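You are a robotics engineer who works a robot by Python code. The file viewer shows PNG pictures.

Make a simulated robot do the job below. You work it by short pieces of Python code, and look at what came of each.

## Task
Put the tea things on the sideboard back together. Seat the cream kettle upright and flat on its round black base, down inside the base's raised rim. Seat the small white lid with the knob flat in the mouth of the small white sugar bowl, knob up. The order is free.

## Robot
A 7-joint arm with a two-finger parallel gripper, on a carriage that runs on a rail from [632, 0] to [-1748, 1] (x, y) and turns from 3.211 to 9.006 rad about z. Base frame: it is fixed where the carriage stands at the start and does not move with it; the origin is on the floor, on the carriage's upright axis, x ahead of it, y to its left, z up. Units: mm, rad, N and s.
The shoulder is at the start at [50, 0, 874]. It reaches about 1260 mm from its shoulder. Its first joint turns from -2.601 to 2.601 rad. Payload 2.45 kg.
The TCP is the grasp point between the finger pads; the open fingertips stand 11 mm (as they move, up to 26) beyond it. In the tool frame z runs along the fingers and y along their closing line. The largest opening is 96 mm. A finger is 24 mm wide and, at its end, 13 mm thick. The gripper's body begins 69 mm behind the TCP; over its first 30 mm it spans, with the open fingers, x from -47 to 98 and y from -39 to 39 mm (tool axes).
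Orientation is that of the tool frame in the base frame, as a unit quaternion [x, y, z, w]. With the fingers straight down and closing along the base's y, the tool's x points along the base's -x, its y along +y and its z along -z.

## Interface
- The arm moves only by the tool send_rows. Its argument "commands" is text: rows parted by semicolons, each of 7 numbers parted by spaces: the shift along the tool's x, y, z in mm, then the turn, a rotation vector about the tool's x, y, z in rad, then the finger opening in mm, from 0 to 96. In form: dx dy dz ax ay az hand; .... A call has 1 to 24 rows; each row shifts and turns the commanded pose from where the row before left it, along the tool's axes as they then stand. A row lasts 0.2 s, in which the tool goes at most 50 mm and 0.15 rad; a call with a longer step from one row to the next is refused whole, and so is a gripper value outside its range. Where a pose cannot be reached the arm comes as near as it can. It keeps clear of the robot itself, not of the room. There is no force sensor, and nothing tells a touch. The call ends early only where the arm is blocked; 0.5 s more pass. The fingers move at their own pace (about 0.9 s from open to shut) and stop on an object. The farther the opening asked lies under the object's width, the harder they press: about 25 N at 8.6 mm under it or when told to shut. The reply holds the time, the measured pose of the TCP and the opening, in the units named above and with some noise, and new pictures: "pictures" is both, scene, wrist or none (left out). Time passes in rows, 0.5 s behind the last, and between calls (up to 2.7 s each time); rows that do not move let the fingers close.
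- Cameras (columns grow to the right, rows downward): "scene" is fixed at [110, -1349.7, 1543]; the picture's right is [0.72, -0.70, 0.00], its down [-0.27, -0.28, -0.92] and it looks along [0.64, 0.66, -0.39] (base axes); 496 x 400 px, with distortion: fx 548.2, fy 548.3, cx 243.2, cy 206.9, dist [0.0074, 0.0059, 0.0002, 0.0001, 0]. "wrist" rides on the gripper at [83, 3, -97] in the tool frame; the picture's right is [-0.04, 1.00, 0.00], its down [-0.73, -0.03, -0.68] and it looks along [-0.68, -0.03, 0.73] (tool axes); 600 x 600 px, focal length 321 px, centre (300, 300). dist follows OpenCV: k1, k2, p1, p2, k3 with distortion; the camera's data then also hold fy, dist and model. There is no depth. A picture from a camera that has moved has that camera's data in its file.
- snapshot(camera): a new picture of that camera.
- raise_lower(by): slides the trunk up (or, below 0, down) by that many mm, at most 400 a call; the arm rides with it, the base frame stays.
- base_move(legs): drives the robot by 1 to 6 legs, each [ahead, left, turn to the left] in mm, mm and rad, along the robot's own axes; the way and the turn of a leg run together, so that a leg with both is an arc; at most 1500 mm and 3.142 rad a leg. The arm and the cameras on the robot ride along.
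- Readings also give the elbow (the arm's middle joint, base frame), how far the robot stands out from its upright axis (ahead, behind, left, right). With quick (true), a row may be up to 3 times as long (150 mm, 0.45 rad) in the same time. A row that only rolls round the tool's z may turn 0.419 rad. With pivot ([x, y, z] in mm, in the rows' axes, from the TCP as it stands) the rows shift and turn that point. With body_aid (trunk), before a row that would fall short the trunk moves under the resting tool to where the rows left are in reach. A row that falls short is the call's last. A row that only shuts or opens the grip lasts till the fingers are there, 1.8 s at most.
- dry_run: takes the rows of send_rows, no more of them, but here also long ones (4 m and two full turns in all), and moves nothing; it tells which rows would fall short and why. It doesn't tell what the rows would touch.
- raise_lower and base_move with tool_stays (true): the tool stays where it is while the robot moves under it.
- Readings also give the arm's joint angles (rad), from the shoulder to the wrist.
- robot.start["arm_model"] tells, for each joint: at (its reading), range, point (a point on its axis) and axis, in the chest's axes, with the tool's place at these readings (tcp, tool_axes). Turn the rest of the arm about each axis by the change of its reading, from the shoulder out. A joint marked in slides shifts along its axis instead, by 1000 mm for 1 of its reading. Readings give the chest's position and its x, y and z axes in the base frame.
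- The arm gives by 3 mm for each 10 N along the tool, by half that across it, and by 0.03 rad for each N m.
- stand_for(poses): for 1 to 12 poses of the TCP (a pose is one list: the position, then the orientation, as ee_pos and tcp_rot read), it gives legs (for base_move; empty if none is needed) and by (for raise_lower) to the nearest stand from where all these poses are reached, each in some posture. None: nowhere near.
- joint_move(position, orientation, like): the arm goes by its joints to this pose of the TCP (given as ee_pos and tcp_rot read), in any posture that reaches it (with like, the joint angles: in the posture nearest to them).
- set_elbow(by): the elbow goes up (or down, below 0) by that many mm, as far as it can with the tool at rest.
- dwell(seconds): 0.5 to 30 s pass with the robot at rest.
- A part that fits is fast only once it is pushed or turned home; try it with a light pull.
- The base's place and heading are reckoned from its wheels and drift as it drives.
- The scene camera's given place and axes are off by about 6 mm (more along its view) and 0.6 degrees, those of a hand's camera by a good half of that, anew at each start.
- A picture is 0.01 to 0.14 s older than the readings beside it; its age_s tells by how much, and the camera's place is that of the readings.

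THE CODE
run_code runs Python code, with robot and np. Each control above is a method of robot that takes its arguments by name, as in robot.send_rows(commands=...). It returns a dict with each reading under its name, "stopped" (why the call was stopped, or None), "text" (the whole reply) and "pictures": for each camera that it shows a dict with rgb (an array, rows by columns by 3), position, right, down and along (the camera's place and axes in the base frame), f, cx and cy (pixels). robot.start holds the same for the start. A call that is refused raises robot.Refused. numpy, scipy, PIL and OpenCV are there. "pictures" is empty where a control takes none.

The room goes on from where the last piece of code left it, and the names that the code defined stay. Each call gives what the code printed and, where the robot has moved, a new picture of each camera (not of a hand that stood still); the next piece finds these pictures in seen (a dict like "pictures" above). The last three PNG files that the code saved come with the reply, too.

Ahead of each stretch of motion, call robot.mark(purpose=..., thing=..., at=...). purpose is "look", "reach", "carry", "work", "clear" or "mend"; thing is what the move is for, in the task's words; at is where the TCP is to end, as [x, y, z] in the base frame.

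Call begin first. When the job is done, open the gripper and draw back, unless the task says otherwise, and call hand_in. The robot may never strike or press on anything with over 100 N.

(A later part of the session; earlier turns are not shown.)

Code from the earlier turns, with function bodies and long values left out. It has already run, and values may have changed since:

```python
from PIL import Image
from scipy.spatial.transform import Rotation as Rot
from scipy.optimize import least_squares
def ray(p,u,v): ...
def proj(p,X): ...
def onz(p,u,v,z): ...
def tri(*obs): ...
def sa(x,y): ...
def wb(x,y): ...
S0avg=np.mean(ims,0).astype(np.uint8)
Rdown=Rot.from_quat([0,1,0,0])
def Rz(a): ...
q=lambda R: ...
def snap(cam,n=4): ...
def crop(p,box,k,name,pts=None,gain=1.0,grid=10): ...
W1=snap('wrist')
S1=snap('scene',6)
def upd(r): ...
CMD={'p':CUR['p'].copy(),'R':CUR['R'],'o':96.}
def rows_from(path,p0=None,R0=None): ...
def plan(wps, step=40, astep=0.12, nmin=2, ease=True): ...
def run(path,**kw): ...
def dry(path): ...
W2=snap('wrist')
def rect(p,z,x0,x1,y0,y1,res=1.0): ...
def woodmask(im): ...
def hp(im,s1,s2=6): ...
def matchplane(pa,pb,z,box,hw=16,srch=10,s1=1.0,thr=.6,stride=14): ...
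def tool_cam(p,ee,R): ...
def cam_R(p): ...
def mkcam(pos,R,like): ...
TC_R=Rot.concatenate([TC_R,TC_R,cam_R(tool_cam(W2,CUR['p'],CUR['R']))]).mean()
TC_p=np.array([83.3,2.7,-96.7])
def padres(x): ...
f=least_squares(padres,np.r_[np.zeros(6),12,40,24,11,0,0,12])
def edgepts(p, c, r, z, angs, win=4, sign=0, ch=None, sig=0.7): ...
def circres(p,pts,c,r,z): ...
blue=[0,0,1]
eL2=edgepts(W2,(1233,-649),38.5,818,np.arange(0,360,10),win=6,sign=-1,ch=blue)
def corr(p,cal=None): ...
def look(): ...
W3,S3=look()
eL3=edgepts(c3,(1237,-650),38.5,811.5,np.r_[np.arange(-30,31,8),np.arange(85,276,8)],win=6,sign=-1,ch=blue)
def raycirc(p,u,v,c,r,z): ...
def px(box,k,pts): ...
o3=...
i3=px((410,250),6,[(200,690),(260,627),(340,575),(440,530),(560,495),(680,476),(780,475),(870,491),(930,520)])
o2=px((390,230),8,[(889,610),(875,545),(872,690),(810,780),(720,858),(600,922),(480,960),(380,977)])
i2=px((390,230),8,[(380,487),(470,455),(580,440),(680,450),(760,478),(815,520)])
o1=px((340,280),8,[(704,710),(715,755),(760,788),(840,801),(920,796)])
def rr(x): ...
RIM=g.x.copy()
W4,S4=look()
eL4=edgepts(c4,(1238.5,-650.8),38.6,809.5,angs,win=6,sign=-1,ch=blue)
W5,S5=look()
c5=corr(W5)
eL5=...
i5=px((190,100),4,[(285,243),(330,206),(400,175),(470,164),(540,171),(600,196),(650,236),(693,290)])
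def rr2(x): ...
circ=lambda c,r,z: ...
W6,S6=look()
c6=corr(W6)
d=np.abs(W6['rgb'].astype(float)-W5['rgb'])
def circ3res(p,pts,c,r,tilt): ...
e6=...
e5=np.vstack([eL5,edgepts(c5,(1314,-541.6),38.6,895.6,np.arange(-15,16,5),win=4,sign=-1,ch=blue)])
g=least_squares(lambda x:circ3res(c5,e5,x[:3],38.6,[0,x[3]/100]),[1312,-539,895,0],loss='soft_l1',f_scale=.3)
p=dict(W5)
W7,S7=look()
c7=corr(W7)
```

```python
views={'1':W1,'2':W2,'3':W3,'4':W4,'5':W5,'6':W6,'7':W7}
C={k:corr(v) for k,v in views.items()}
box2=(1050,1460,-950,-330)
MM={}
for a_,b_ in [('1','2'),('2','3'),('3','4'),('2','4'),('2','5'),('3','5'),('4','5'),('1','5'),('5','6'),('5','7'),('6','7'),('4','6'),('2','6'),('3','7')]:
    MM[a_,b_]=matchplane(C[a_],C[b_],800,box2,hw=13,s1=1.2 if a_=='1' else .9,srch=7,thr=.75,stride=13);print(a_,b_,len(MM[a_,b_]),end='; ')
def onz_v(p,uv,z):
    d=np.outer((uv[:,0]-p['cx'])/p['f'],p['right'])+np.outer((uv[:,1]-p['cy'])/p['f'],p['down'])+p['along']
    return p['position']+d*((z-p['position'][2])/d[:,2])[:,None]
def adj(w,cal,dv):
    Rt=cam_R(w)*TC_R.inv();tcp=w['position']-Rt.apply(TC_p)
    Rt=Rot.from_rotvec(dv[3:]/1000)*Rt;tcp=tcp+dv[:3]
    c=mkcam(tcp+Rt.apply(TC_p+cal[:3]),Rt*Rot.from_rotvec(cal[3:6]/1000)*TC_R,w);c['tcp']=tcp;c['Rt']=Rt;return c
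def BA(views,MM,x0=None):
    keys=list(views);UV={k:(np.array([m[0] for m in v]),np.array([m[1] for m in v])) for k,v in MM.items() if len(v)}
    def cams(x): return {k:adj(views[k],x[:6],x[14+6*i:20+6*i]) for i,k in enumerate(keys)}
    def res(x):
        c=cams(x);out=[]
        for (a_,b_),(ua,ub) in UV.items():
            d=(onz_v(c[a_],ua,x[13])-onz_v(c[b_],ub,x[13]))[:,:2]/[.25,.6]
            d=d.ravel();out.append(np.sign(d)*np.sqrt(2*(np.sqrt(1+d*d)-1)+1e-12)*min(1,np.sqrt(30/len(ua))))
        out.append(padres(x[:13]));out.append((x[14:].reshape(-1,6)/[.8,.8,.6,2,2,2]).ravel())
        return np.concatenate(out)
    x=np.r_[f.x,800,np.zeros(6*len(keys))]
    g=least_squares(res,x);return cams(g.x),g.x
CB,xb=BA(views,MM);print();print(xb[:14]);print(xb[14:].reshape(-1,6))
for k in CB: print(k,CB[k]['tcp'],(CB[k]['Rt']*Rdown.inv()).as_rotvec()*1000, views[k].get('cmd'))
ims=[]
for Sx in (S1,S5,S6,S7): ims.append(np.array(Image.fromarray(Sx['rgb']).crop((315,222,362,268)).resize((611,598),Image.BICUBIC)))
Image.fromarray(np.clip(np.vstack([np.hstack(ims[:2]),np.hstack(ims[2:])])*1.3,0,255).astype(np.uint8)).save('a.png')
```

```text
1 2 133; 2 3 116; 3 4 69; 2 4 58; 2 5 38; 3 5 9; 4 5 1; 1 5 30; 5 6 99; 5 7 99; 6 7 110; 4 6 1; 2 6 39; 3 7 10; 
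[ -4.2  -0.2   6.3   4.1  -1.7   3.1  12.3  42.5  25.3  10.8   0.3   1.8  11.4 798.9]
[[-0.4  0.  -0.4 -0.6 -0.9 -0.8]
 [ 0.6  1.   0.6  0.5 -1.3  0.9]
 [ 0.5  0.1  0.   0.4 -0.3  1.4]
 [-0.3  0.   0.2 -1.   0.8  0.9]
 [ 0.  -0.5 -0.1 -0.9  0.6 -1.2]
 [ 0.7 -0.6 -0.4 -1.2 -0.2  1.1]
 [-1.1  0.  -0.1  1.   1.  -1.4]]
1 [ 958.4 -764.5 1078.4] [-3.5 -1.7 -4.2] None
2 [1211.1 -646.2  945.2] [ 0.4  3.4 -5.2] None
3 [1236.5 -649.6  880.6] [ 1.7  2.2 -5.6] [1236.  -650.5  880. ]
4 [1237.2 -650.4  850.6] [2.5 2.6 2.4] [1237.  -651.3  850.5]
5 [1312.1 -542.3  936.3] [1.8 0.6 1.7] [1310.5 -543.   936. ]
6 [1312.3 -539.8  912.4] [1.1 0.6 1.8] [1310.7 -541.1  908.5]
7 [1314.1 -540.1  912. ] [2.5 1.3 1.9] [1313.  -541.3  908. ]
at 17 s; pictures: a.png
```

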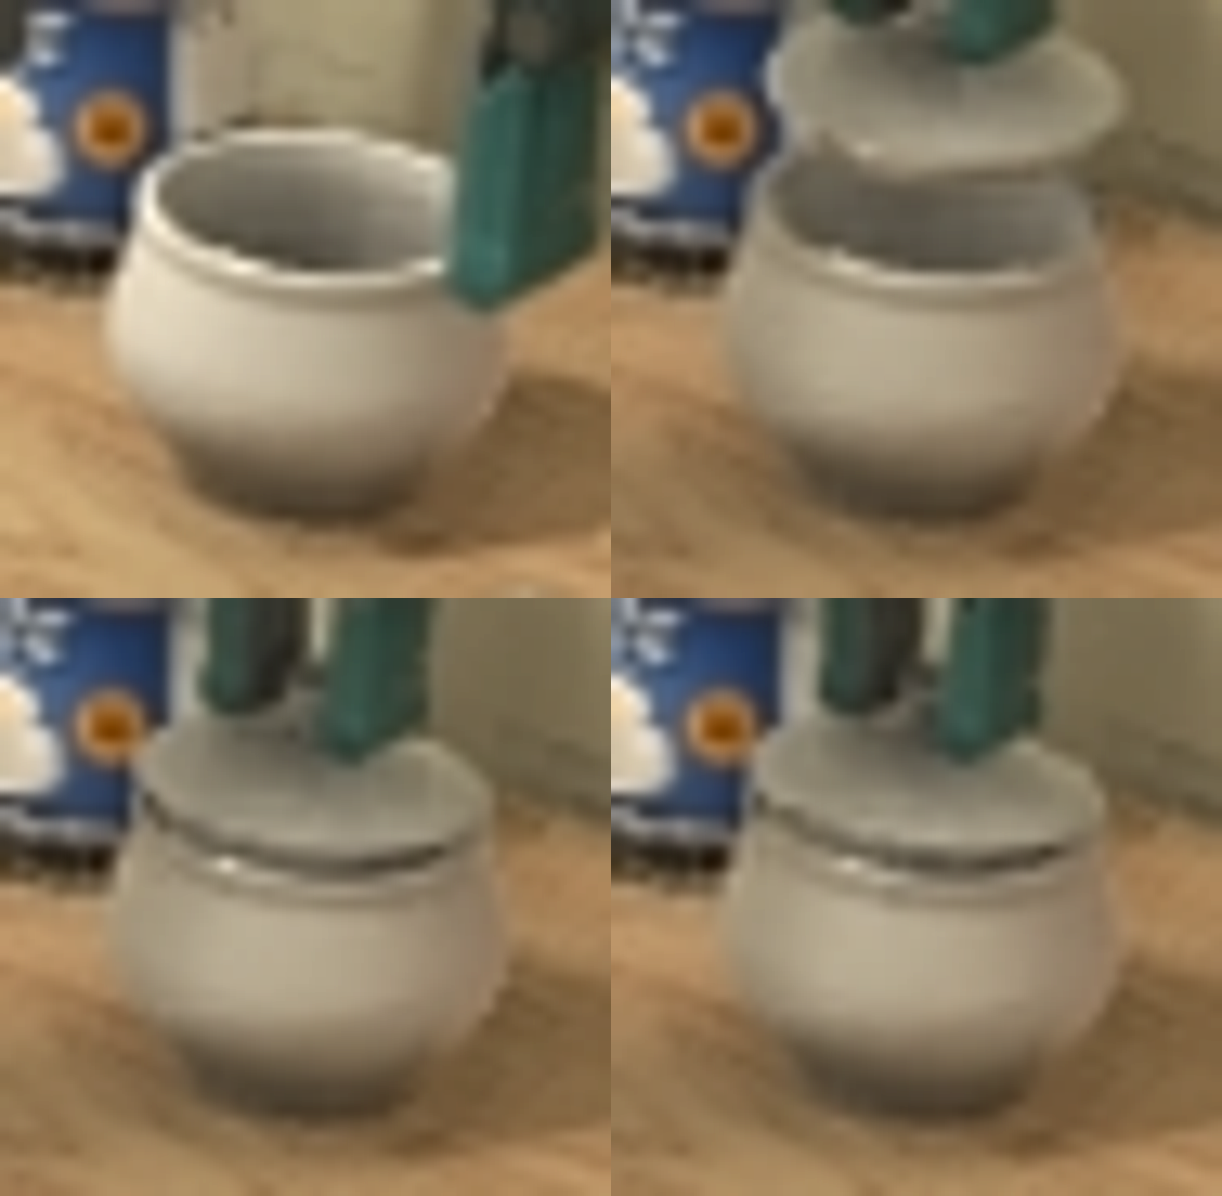

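```python
o5=px((215,95),7,[(640,243),(520,255),(400,303),(300,375),(215,480),(780,263),(900,315),(1000,390),(1085,487)])
o6=px((215,105),7,[(630,268),(500,283),(400,315),(300,370),(200,448),(780,285),(900,330),(1000,400),(1085,490)])
crop(W4,(430,350,600,470),7,'b.png',gain=1.3)
def rr3(x):
    res=[]
    for k,oo,ii in(('3',o3,i3),('2',o2,i2),('1',o1,[]),('5',o5,i5)):
        c=CB[k];res+=[raycirc(c,u,v,x[:2],x[2],x[3])-x[4] for u,v in oo]+[raycirc(c,u,v,x[:2],x[2],x[3])+x[4] for u,v in ii]
    return np.array(res)
g=least_squares(rr3,RIM);print(g.x,np.round(g.fun,1));RIM2=g.x.copy()
for k,oo in (('5',o5),('6',o6)):
    g=least_squares(lambda x:[raycirc(CB[k],u,v,x,RIM2[2],RIM2[3])-RIM2[4] for u,v in oo],RIM2[:2]);print('rim',k,g.x,np.round(g.fun,1))
e7=np.vstack([edgepts(c7,(1315,-540),38.6,872,np.r_[np.arange(66,105,5),np.arange(255,295,5)],win=6,sign=-1,ch=blue),px((190,100),4,[(300,249),(380,213),(460,201),(540,207),(620,237),(700,291),(460,767),(420,764),(500,764)])])
e6=np.vstack([e6[:16],e6[-6:],px((190,100),4,[(460,772),(420,769),(500,769)])])
e4=np.vstack([eL4,px((190,160),5,[(570,693),(520,690),(620,690)])])
for k,e in (('2',eL2),('3',eL3),('4',e4),('5',e5),('6',e6),('7',e7)):
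    g=least_squares(lambda x:circ3res(CB[k],e,x[:3],38.6,[0,x[3]/100]),np.r_[CB[k]['tcp'][:2],CB[k]['tcp'][2]-41 if k>'3' else 809,0],loss='soft_l1',f_scale=.3);print('lid',k,g.x,np.std(g.fun).round(2))
# belly silhouette
for k in '567':
    e=edgepts(CB[k],(1314,-540),43.5,838,np.arange(115,246,8),win=10,sign=-1,ch=blue)
    g=least_squares(lambda x:circres(CB[k],e,x[:2],x[2],838),[1314,-540,43],loss='soft_l1',f_scale=.3);print('belly',k,g.x,np.std(g.fun).round(2),'near x',g.x[0]-g.x[2])
p=dict(W7);p['rgb']=np.clip((W7['rgb'].astype(float)-80)*3.5,0,255).astype(np.uint8);crop(p,(215,105,395,225),7,'a.png')
```

```text
[1315.7 -540.4   36.8  863.1    2.2] [-0.  -0.3  0.4  0.4 -0.4 -0.4  0.   0.1  0.2  0.2  0.1 -0.4  0.1  0.3  0.3  0.2  0.1  0.1  0.2  0.2  0.3 -0.1 -0.3  0.  -0.1 -0.1 -0.   0.1  0.5
 -1.  -0.3  0.1  0.2  0.5  0.8 -0.5  0.1  0.3 -0.2  0.1  0.3  0.5  0.4  0.3  0.1 -0.  -0.3 -0.4 -0.  -0.4 -0.3 -0.3 -0.2  0.  -0.1 -0.4 -0.3]
rim 5 [1315.6 -540.7] [ 0.1  0.3  0.1 -0.  -0.3 -0.  -0.2 -0.3  0.2]
rim 6 [1314.5 -539.6] [ 0.1  0.  -0.1 -0.2 -0.   0.2  0.2 -0.1 -0.2]
lid 2 [1239.5 -650.7  810.1   -0.6] 0.07
lid 3 [1239.7 -650.7  809.5   -1.3] 0.06
lid 4 [1239.5 -650.3  809.5   -1.1] 0.04
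lid 5 [1314.5 -542.3  895.3   -1.9] 0.15
lid 6 [1313.2 -539.8  871.7    7.1] 0.25
lid 7 [1314.5 -540.   871.4    8.8] 0.25
belly 5 [1313.5 -540.2   42.9] 0.09 near x 1270.650494624574
belly 6 [1312.5 -539.9   42.7] 0.1 near x 1269.7989957743603
belly 7 [1313.2 -540.    42.7] 0.08 near x 1270.4400800415938
at 17 s; pictures: b.png, a.png
```

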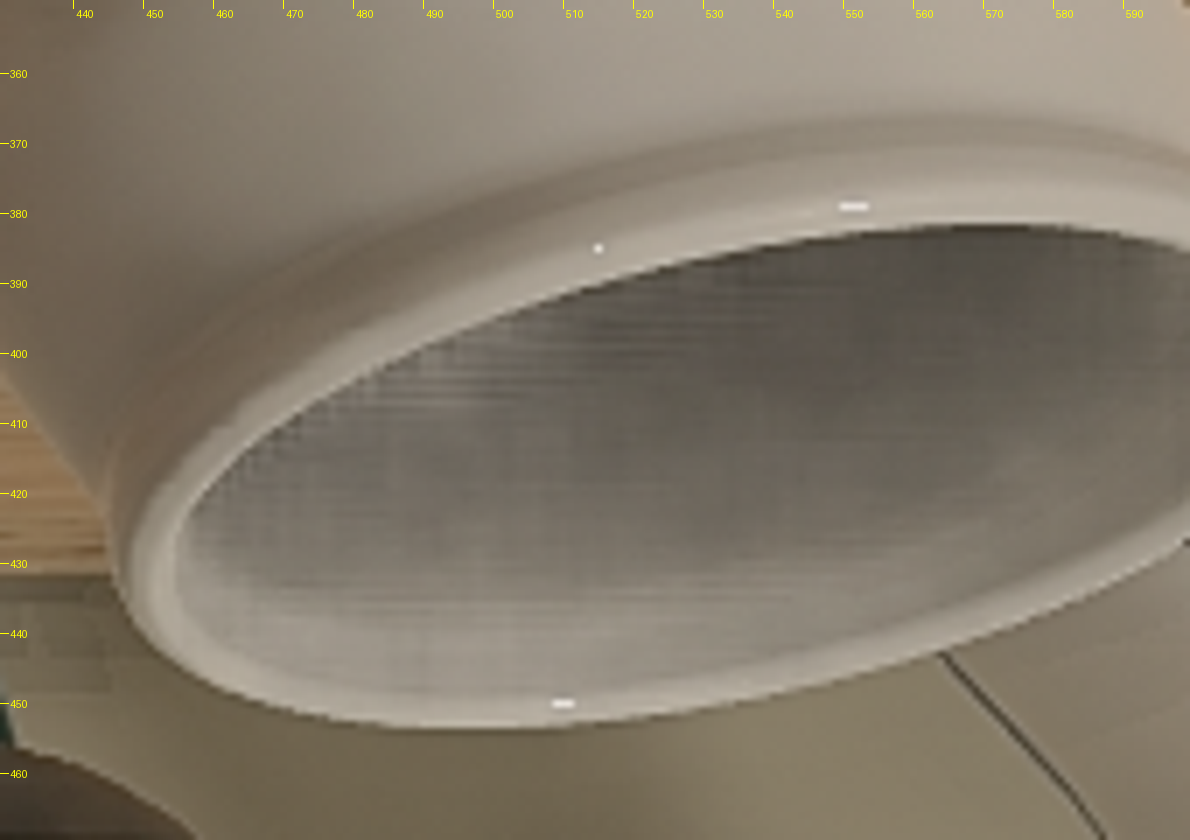

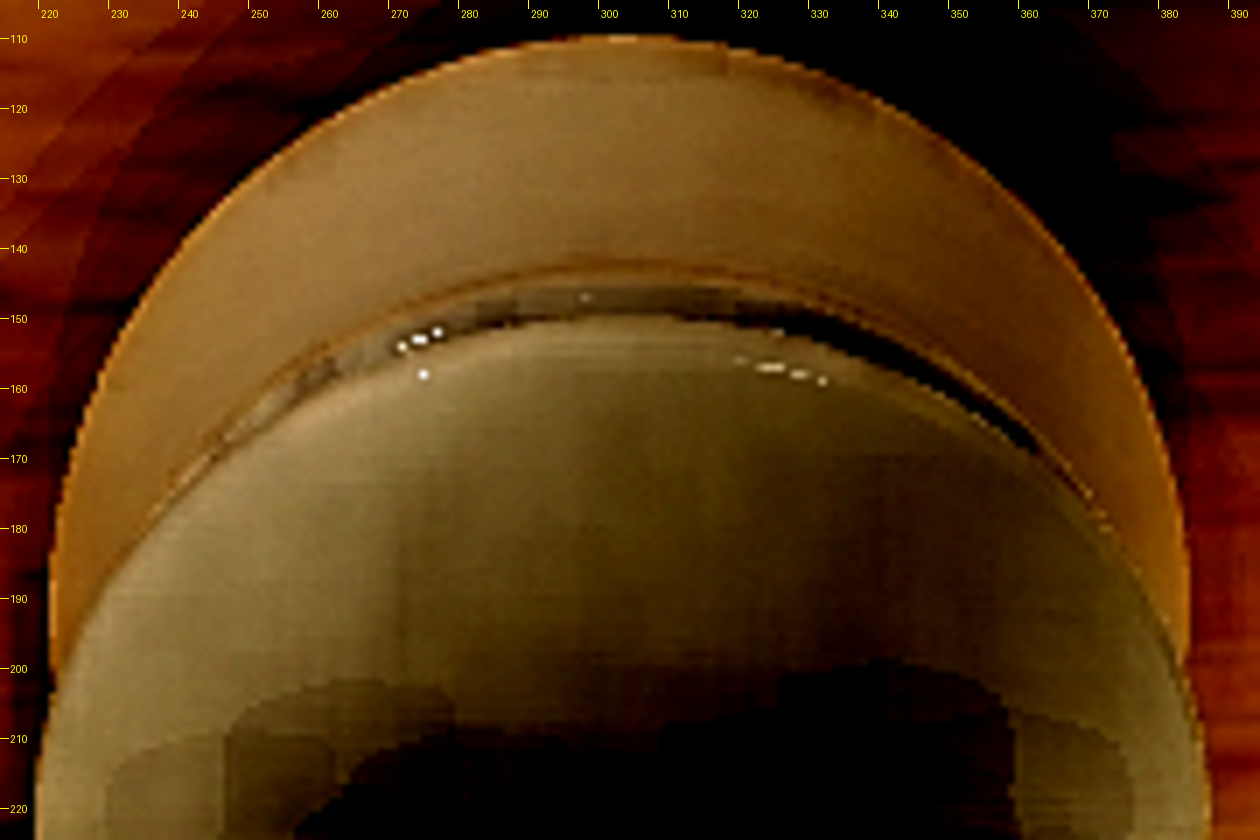

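```python
robot.mark(purpose='mend',thing='small white lid',at=[1313,-540,907])
off=np.array([1.3,.8,.3]);rel=np.array([.4,.1,-40.6])
def lidpose(L,th,o=10):
    Ry=Rot.from_rotvec([0,th,0]);return (np.array(L)-Ry.apply(rel)-off,Ry*Rdown,o)
path=[lidpose((1314.8,-540.2,874),0),lidpose((1317.4,-540.2,874.3),-.015),lidpose((1317.6,-540.2,873),-.04),lidpose((1317.4,-540.2,870.5),-.07),lidpose((1317.1,-540.2,868),-.095),lidpose((1317,-540.2,866),-.098)]
r=run(path)
W8,S8=look();c8=corr(W8)
print('TCP from cam',[ (w['position']-(cam_R(w)*TC_R.inv()).apply(TC_p)) for w in (W8,)])
crop(W8,(190,100,420,360),4,'a.png',gain=1.4);crop(S8,(300,195,380,275),12,'b.png',gain=1.3)
```

```text
stopped None | pos [1313.3 -539.5  907. ] err [2.  1.6 0.9] rot err mrad [ 1.8 -0.   4.1] open 20.2 joints [0.6, 1.541, 0.234, 0.257, 0.058, -1.463, -0.611] t 18.6 chest [459.8, -0.5, 1151.7]
TCP from cam [array([1312.2, -539.2,  907.9])]
at 19 s; pictures: scene, wrist, a.png, b.png
```

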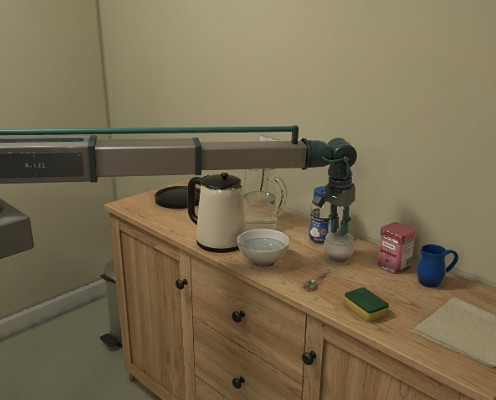

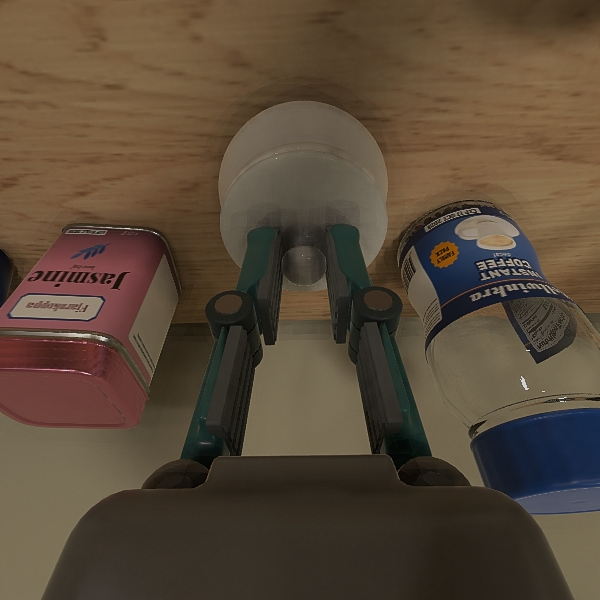

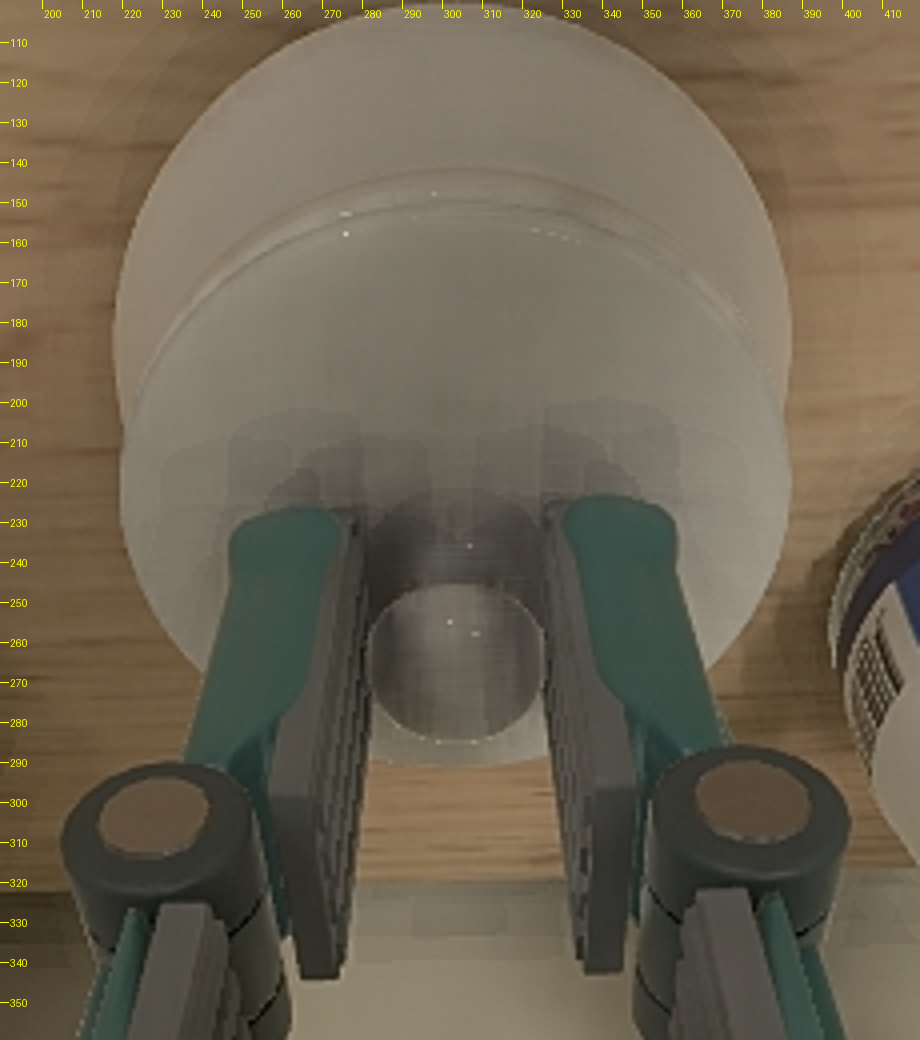

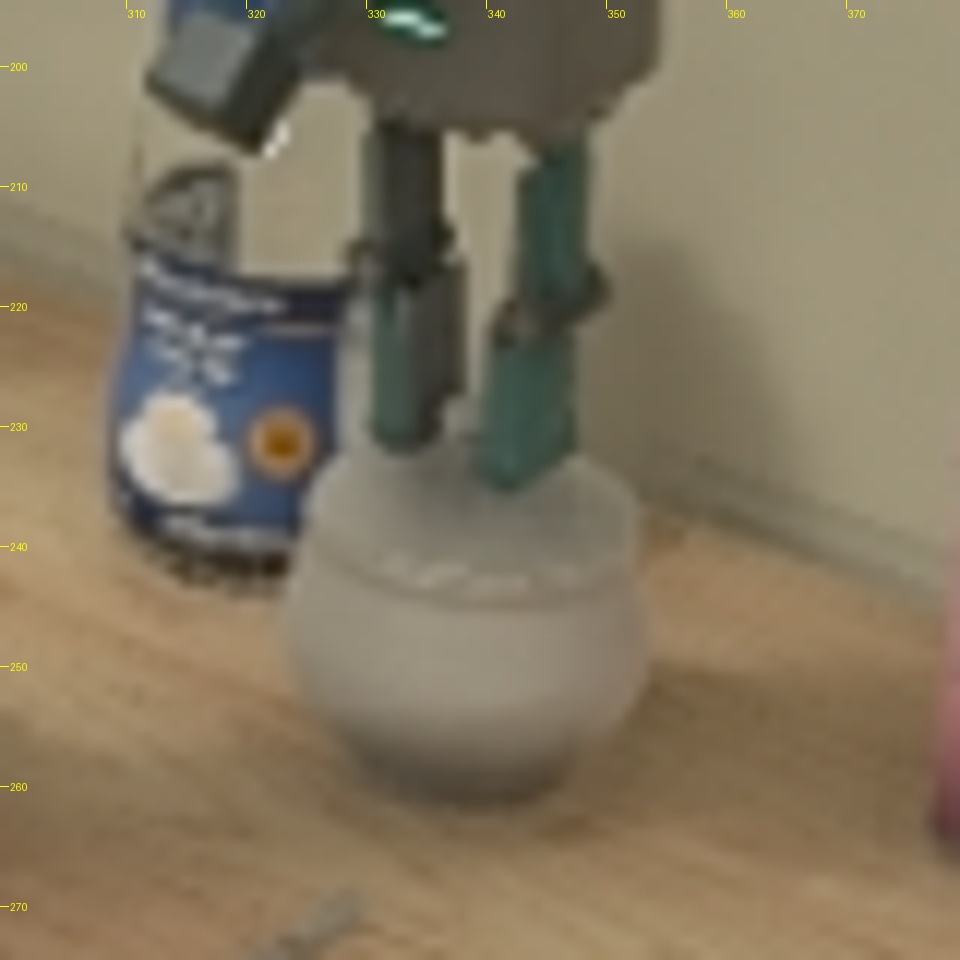

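```python
# scene camera: correspondences with known points
pts3=[];pts2=[]
def add(X,uv): pts3.append(np.array(X,float));pts2.append(np.array(uv,float))
add((1239.5,-650.6,809.5),(354.3,277.4))
add((1239.5,-650.6,833),(354.9,270.0))
add((1315.7,-540.4,863.1),(338.9,237.6))
add((1314.5,-542.3,895.3),(340.3,228.0))
X,_=tri((CB['1'],249,351),(CB['2'],75,305));add(X,sa(1255,712)[1:])
add(onz(CB['1'],232,261,803),sa(1090,843)[1:])
def sc_adj(x,p=None):
    p=S1 if p is None else p
    return mkcam(p['position']+x[:3],Rot.from_rotvec(x[3:6]/1000)*cam_R(p),p)
def sres(x): return np.r_[((proj(sc_adj(x),np.array(pts3))-np.array(pts2))/.5).ravel(),x[:3]/9,x[3:]/10]
g=least_squares(sres,np.zeros(6));print(g.x,np.round(g.fun,1));XS=g.x
mS=matchplane(CB['1'],sc_adj(XS),798.9,(1050,1440,-950,-400),hw=20,s1=2.5,srch=8,thr=.65,stride=16)
print(len(mS),np.percentile([m[3] for m in mS],[10,50,90],axis=0))
SC=sc_adj(XS)
for n,(u,v,z) in dict(kettle_foot_near=(221,251.8,799),base_near=(178,208,799),base_L=(154.4,196,820),base_far=(184,185.3,820),corner=(104,204.5,799)).items(): print(n,onz(SC,u,v,z))
Sall=dict(SC);Sall['rgb']=np.mean([S0avg,S1['rgb'],S5['rgb'],S6['rgb'],S7['rgb'],S8['rgb']],0).astype(np.uint8)
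crop(S1,(145,150,295,260),9,'a.png',gain=1.6)
```

```text
[  7.3  12.1   3.   -3.3  -6.1 -15.6] [ 0.6  0.4  0.9 -0.2  0.1  0.7 -0.5  0.1  1.1 -0.  -2.  -0.8  0.8  1.3  0.3 -0.3 -0.6 -1.6]
164 [[1.8 0.1 0. ]
 [2.4 3.2 0. ]
 [2.9 4.4 0. ]]
kettle_foot_near [1101.  -276.2  799. ]
base_near [1221.7   74.2  799. ]
base_L [1200.6  181.1  820. ]
base_far [1347.6  192.5  820. ]
corner [1053.9  283.1  799. ]
at 19 s; pictures: a.png
```

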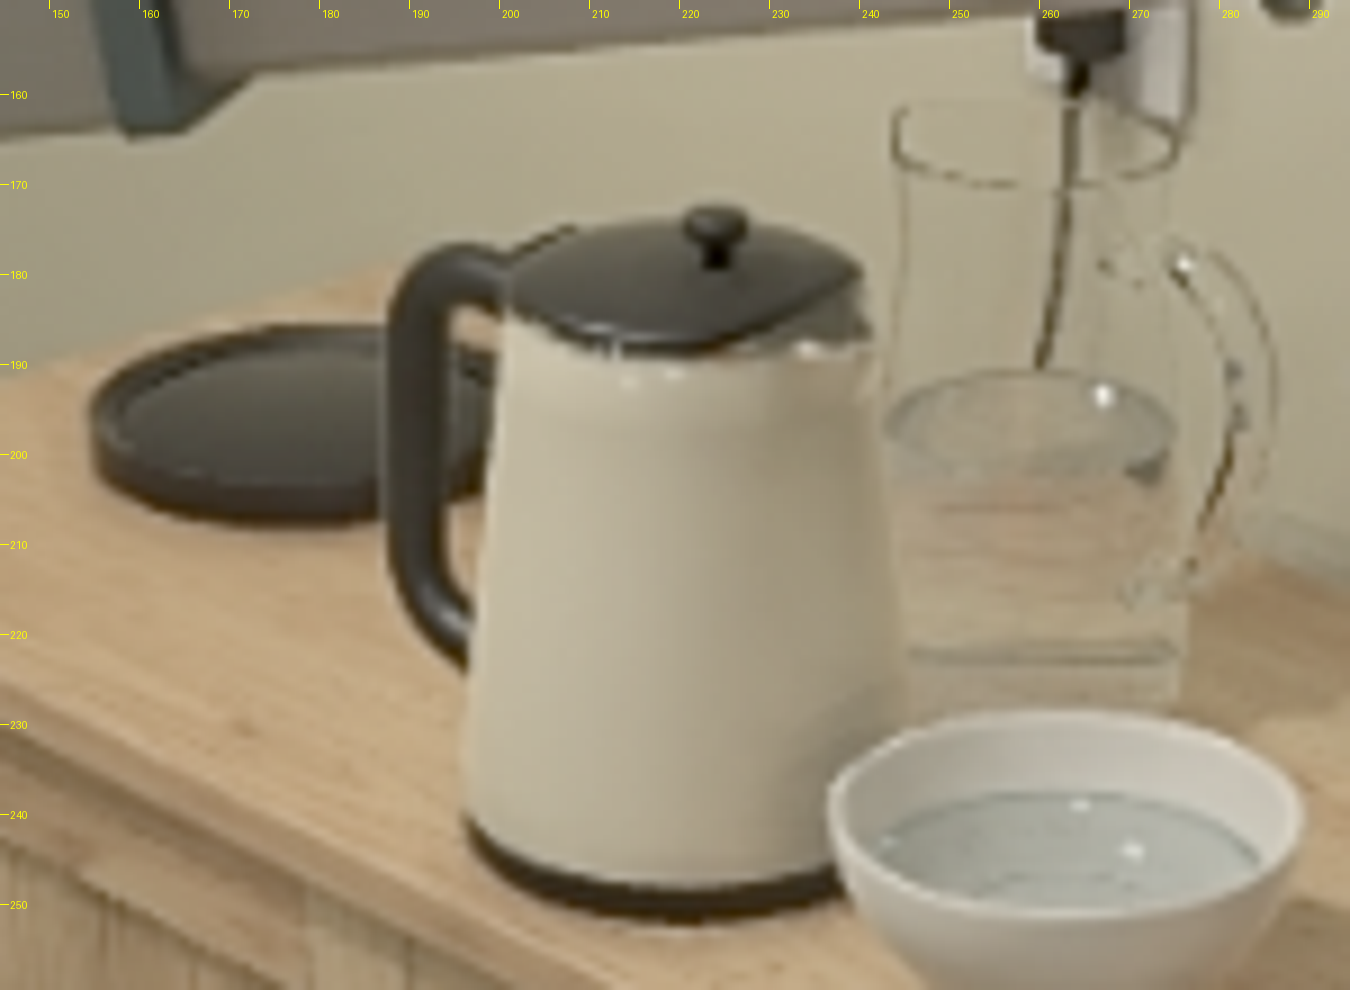

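```python
ZT=800.8
P9=lambda pts: px((145,150),9,pts)
kf=P9([(466,830),(490,865),(540,895),(610,915),(690,921),(770,914),(835,897)])
g=least_squares(lambda x:circres(SC,kf,x[:2],x[2],ZT+1),[1140,-230,70]);print('kettle foot',g.x,np.round(g.fun,1));KF=g.x
def zaxis(p,u,v,c):
    o,d=ray(p,u,v);t=((np.array(c[:2])-o[:2])@d[:2])/(d[:2]@d[:2]);return o+t*d
print('knob top',zaxis(SC,*P9([(716,213)])[0],KF),'lid centre',zaxis(SC,*P9([(684,290)])[0],KF))
bt=P9([(89,410),(110,378),(170,347),(260,327),(340,324),(470,340)])
bb=P9([(95,472),(140,505),(220,523),(300,528),(380,520),(480,488)])
g=least_squares(lambda x:np.r_[circres(SC,bt,x[:2],x[2],x[3]),circres(SC,bb,x[:2],x[2],ZT+.5)],[1270,130,80,820]);print('base',g.x,np.round(g.fun,1));BS=g.x
print('jug foot',onz(SC,*P9([(1040,690)])[0],ZT))
J=onz(SC,*P9([(1040,690)])[0],ZT);print('jug top',zaxis(SC,*P9([(1036,143)])[0],J))
hp_=P9([(500,290),(465,272),(430,290),(417,340),(417,450),(418,560),(440,615),(465,640)])
for ang in (80,90,100,110,120):
    e=np.array([np.cos(np.radians(ang)),np.sin(np.radians(ang)),0]);n=np.array([-e[1],e[0],0]);out=[]
    for u,v in hp_:
        o,d=ray(SC,u,v);X=o+d*((np.r_[KF[:2],0]-o)@n)/(d@n);out.append((round((X-np.r_[KF[:2],0])@e),round(X[2])))
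    print(ang,out)
```

```text
kettle foot [1151.6 -224.9   77.5] [ 0.5 -0.5 -0.4  0.4  0.3  0.  -0.2]
knob top [1158.1 -231.  1019.7] lid centre [1150.4 -223.7  993.1]
base [1276.5  135.3   88.3  820.4] [-0.1 -1.3 -1.1  0.1 -0.8  3.   0.8  1.5  0.2  0.8 -0.5 -2.5]
jug foot [1313.4 -235.4  800.8]
jug top [1309.8 -231.5 1008.8]
80 [(121, 957), (145, 956), (170, 942), (181, 920), (183, 876), (185, 832), (170, 815), (152, 812)]
90 [(95, 968), (113, 970), (132, 959), (140, 938), (142, 896), (143, 853), (132, 835), (119, 830)]
100 [(80, 976), (95, 979), (111, 970), (117, 950), (119, 909), (120, 867), (111, 849), (100, 842)]
110 [(71, 982), (84, 986), (98, 978), (103, 959), (105, 919), (106, 878), (98, 858), (88, 851)]
120 [(65, 987), (77, 992), (90, 984), (95, 966), (96, 926), (97, 886), (90, 866), (81, 858)]
at 19 s; pictures: none, as the robot has not moved
```

```python
def Ry(a): return Rot.from_euler('y',a,degrees=True)
robot.mark(purpose='clear',thing='small white lid',at=[1304,-538,960])
p0,R0_=CMD['p'].copy(),CMD['R']
path=[(p0,R0_,46)];
r=run(path)
pathB=plan([(p0+[-5,1,50],R0_,48),([1215,-450,1070],Rz(-12)*Ry(-8)*Rdown,52),([1105,-270,1100],Rz(-32)*Ry(-12)*Rdown,52),([1070,-125,1075],Rz(-52)*Ry(-15)*Rdown,52)],step=44)
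dry(pathB)
W9,S9=look();crop(W9,(190,100,420,360),4,'a.png',gain=1.4);crop(S9,(300,195,380,275),12,'b.png',gain=1.3)
```

```text
stopped None | pos [1313.  -539.6  906.2] err [1.7 1.5 0.1] rot err mrad [ 1.8 -0.   4.1] open 45.6 joints [0.6, 1.539, 0.234, 0.257, 0.056, -1.461, -0.611] t 19.4 chest [460.1, -0.6, 1151.6]
15 every row is in reach
at 19 s; pictures: scene, wrist, a.png, b.png
```

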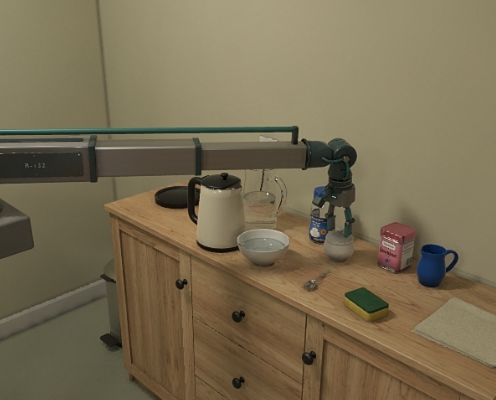

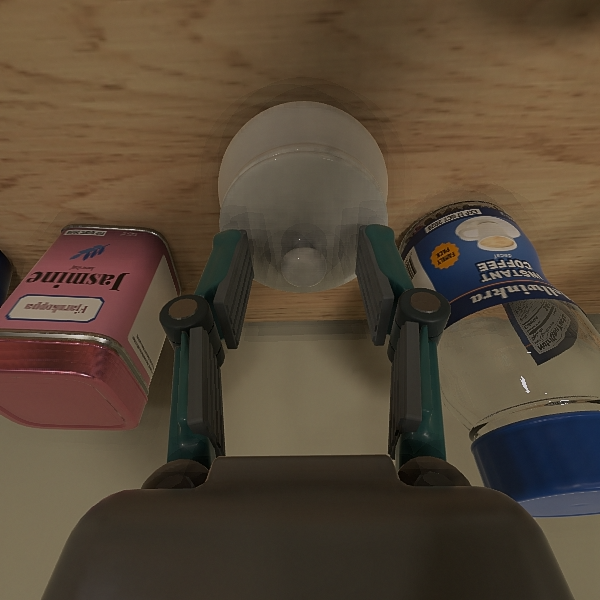

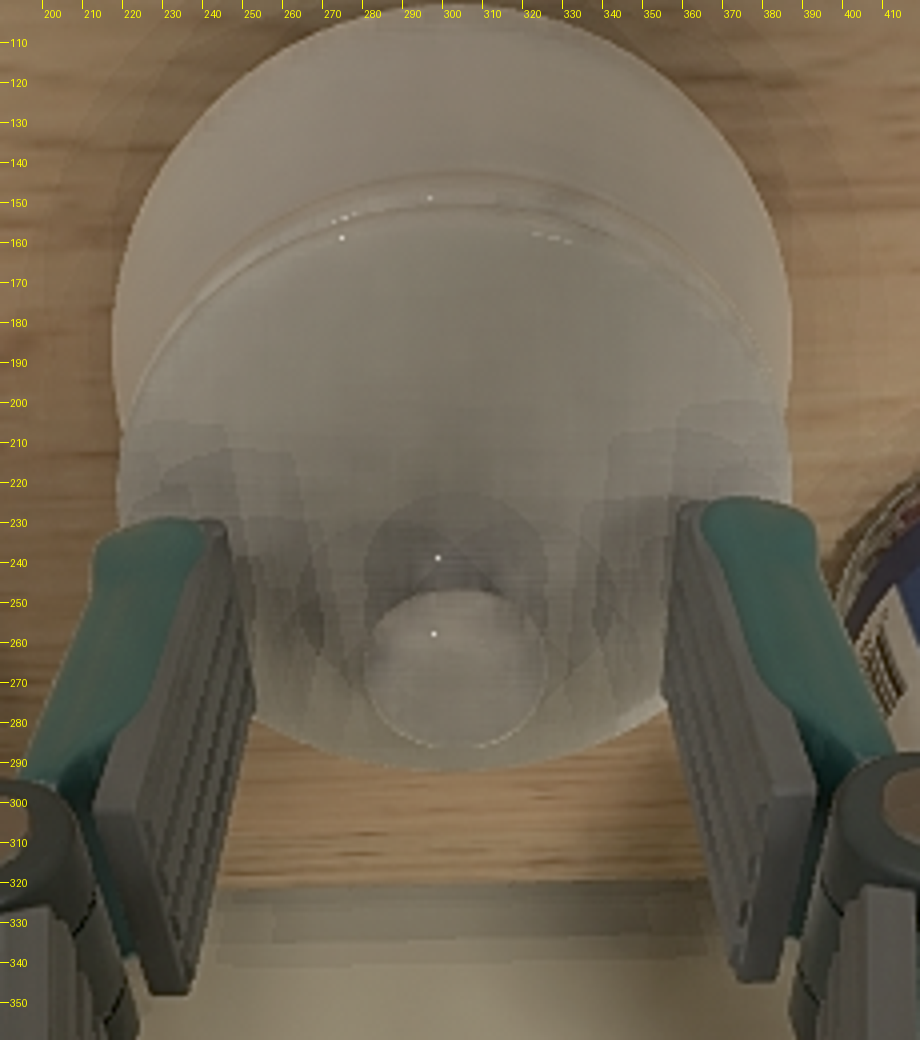

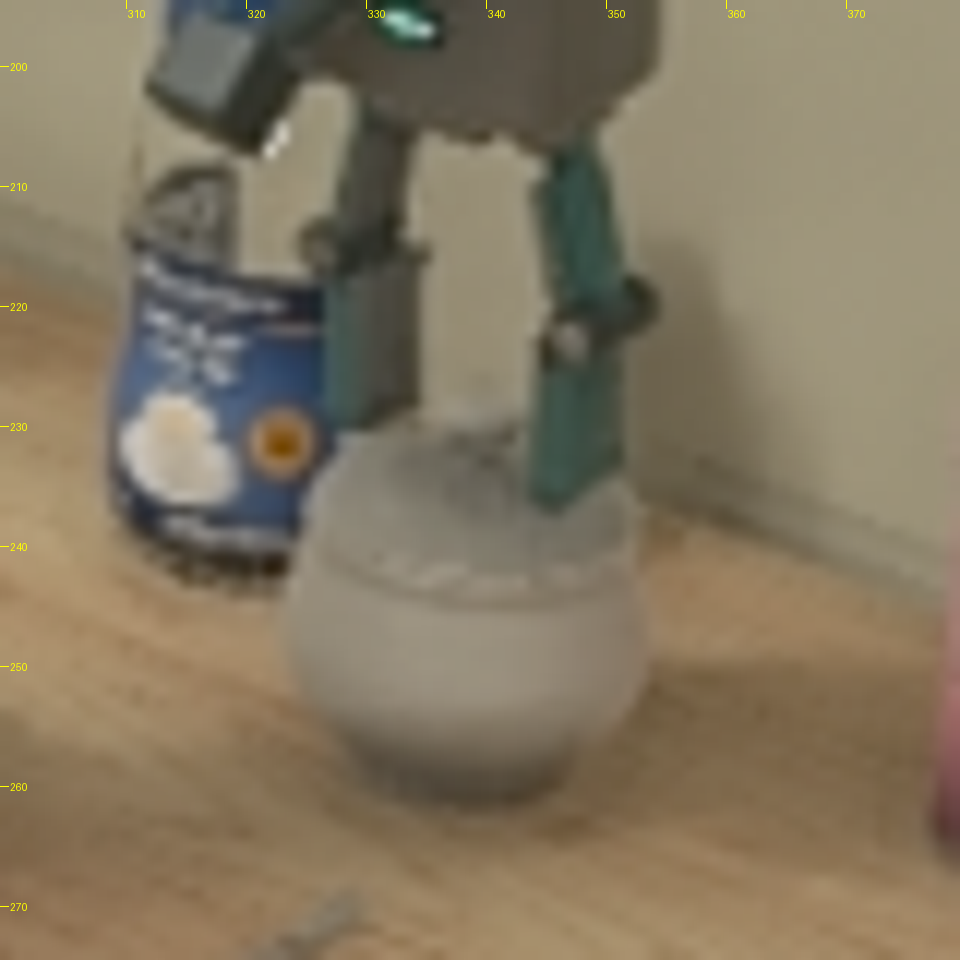

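```python
robot.mark(purpose='reach',thing='cream kettle',at=[1070,-125,1075])
r=run(pathB)
W10,S10=look();crop(W10,(200,0,600,400),3,'a.png',gain=1.4,grid=20);crop(S10,(300,205,380,285),12,'b.png',gain=1.3)
```

```text
stopped None | pos [1071.5 -125.3 1074. ] err [ 1.5 -0.3 -1. ] rot err mrad [ 1.4 -2.2  1.4] open 52.5 joints [0.147, 1.812, 0.035, 0.054, -0.178, -1.618, 0.731] t 23.0 chest [460.1, -0.6, 1151.6]
at 23 s; pictures: scene, wrist, a.png, b.png
```

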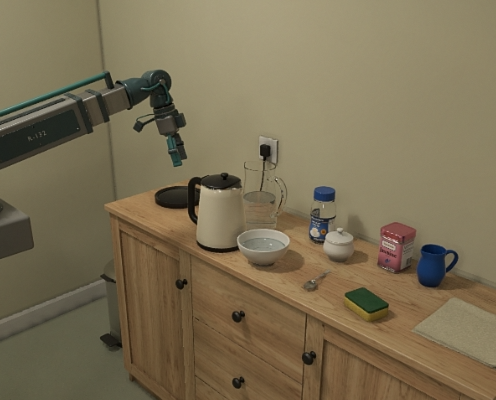

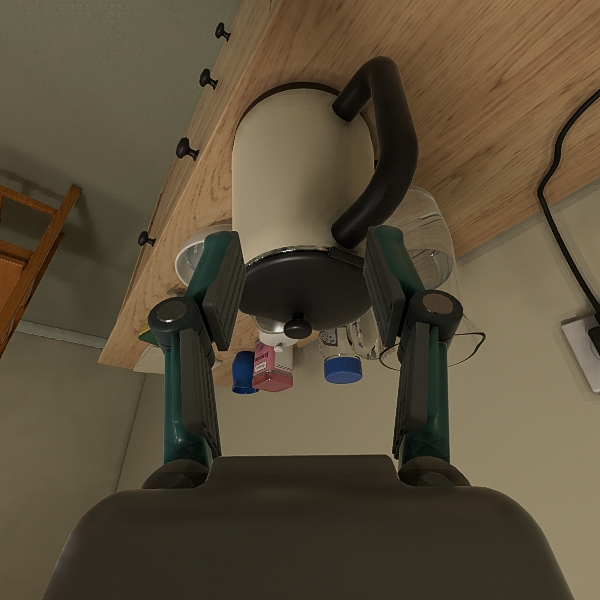

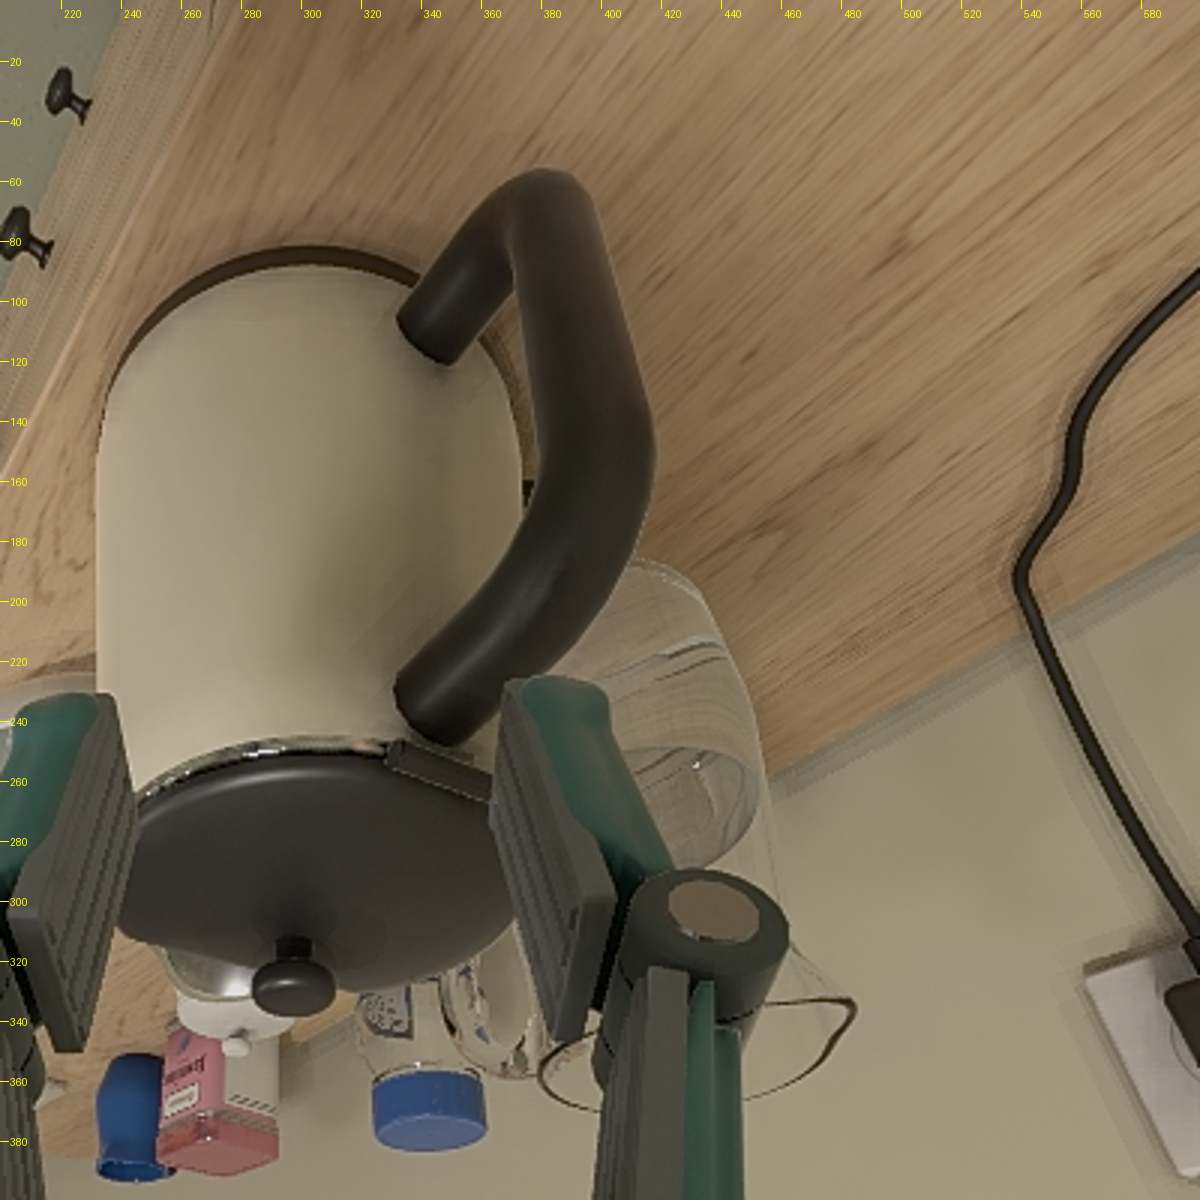

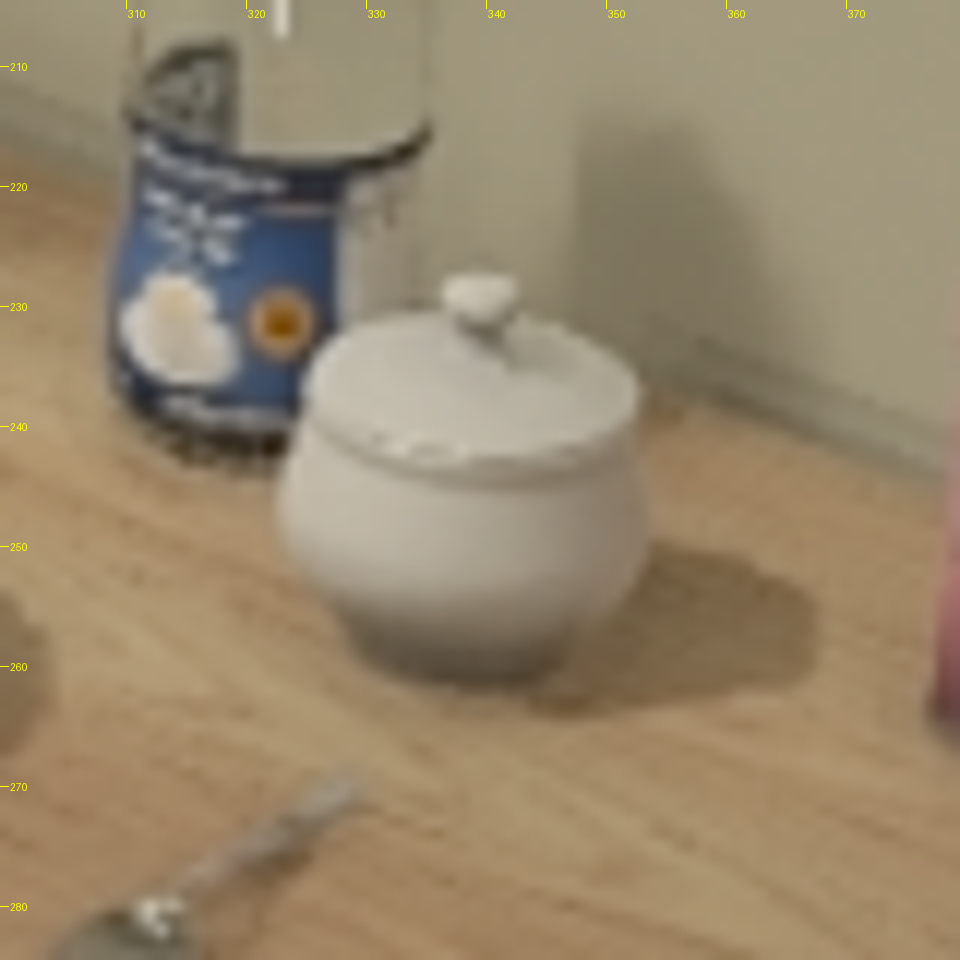

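```python
CAL=xb[:6].copy();c10=corr(W10)
crop(W10,(220,40,430,260),6,'a.png',gain=1.9)
crop(S10,(150,160,250,260),12,'b.png',gain=1.7)
PW=lambda pts: px((200,0),3,pts)
ef=edgepts(c10,(1151,-225),76,ZT+2,np.r_[np.arange(105,200,5)],win=7,sign=1,ch=[1,0,0])
for z in (800,803,806):
    g=least_squares(lambda x:circres(c10,ef,x[:2],x[2],z),[1151,-225,76],loss='soft_l1',f_scale=.3);print(z,g.x,np.round(g.fun,1))
print('knob',tri((c10,*PW([(293,985)])[0]),(SC,*P9([(716,222)])[0])))
crop(W10,(220,40,430,260),6,'a.png',gain=1.9,pts=ef)
```

```text
800 [1149.  -227.8   79.9] [-0.1 -0.  -0.   0.   0.  -0.   0.1  0.1  0.1  0.1  0.1 -0.  -0.  -0.1 -0.2 -0.3 -0.2  0.1  0.6]
803 [1147.8 -226.2   79.2] [-0.1 -0.  -0.   0.   0.  -0.   0.1  0.1  0.1  0.1  0.1 -0.  -0.  -0.1 -0.2 -0.3 -0.2  0.1  0.6]
806 [1146.6 -224.6   78.5] [-0.1 -0.  -0.   0.   0.  -0.   0.1  0.1  0.1  0.1  0.1 -0.  -0.  -0.1 -0.2 -0.3 -0.2  0.1  0.6]
knob (array([1149.7, -239.1, 1019.6]), [1.1, 1.1])
at 23 s; pictures: b.png, a.png
```

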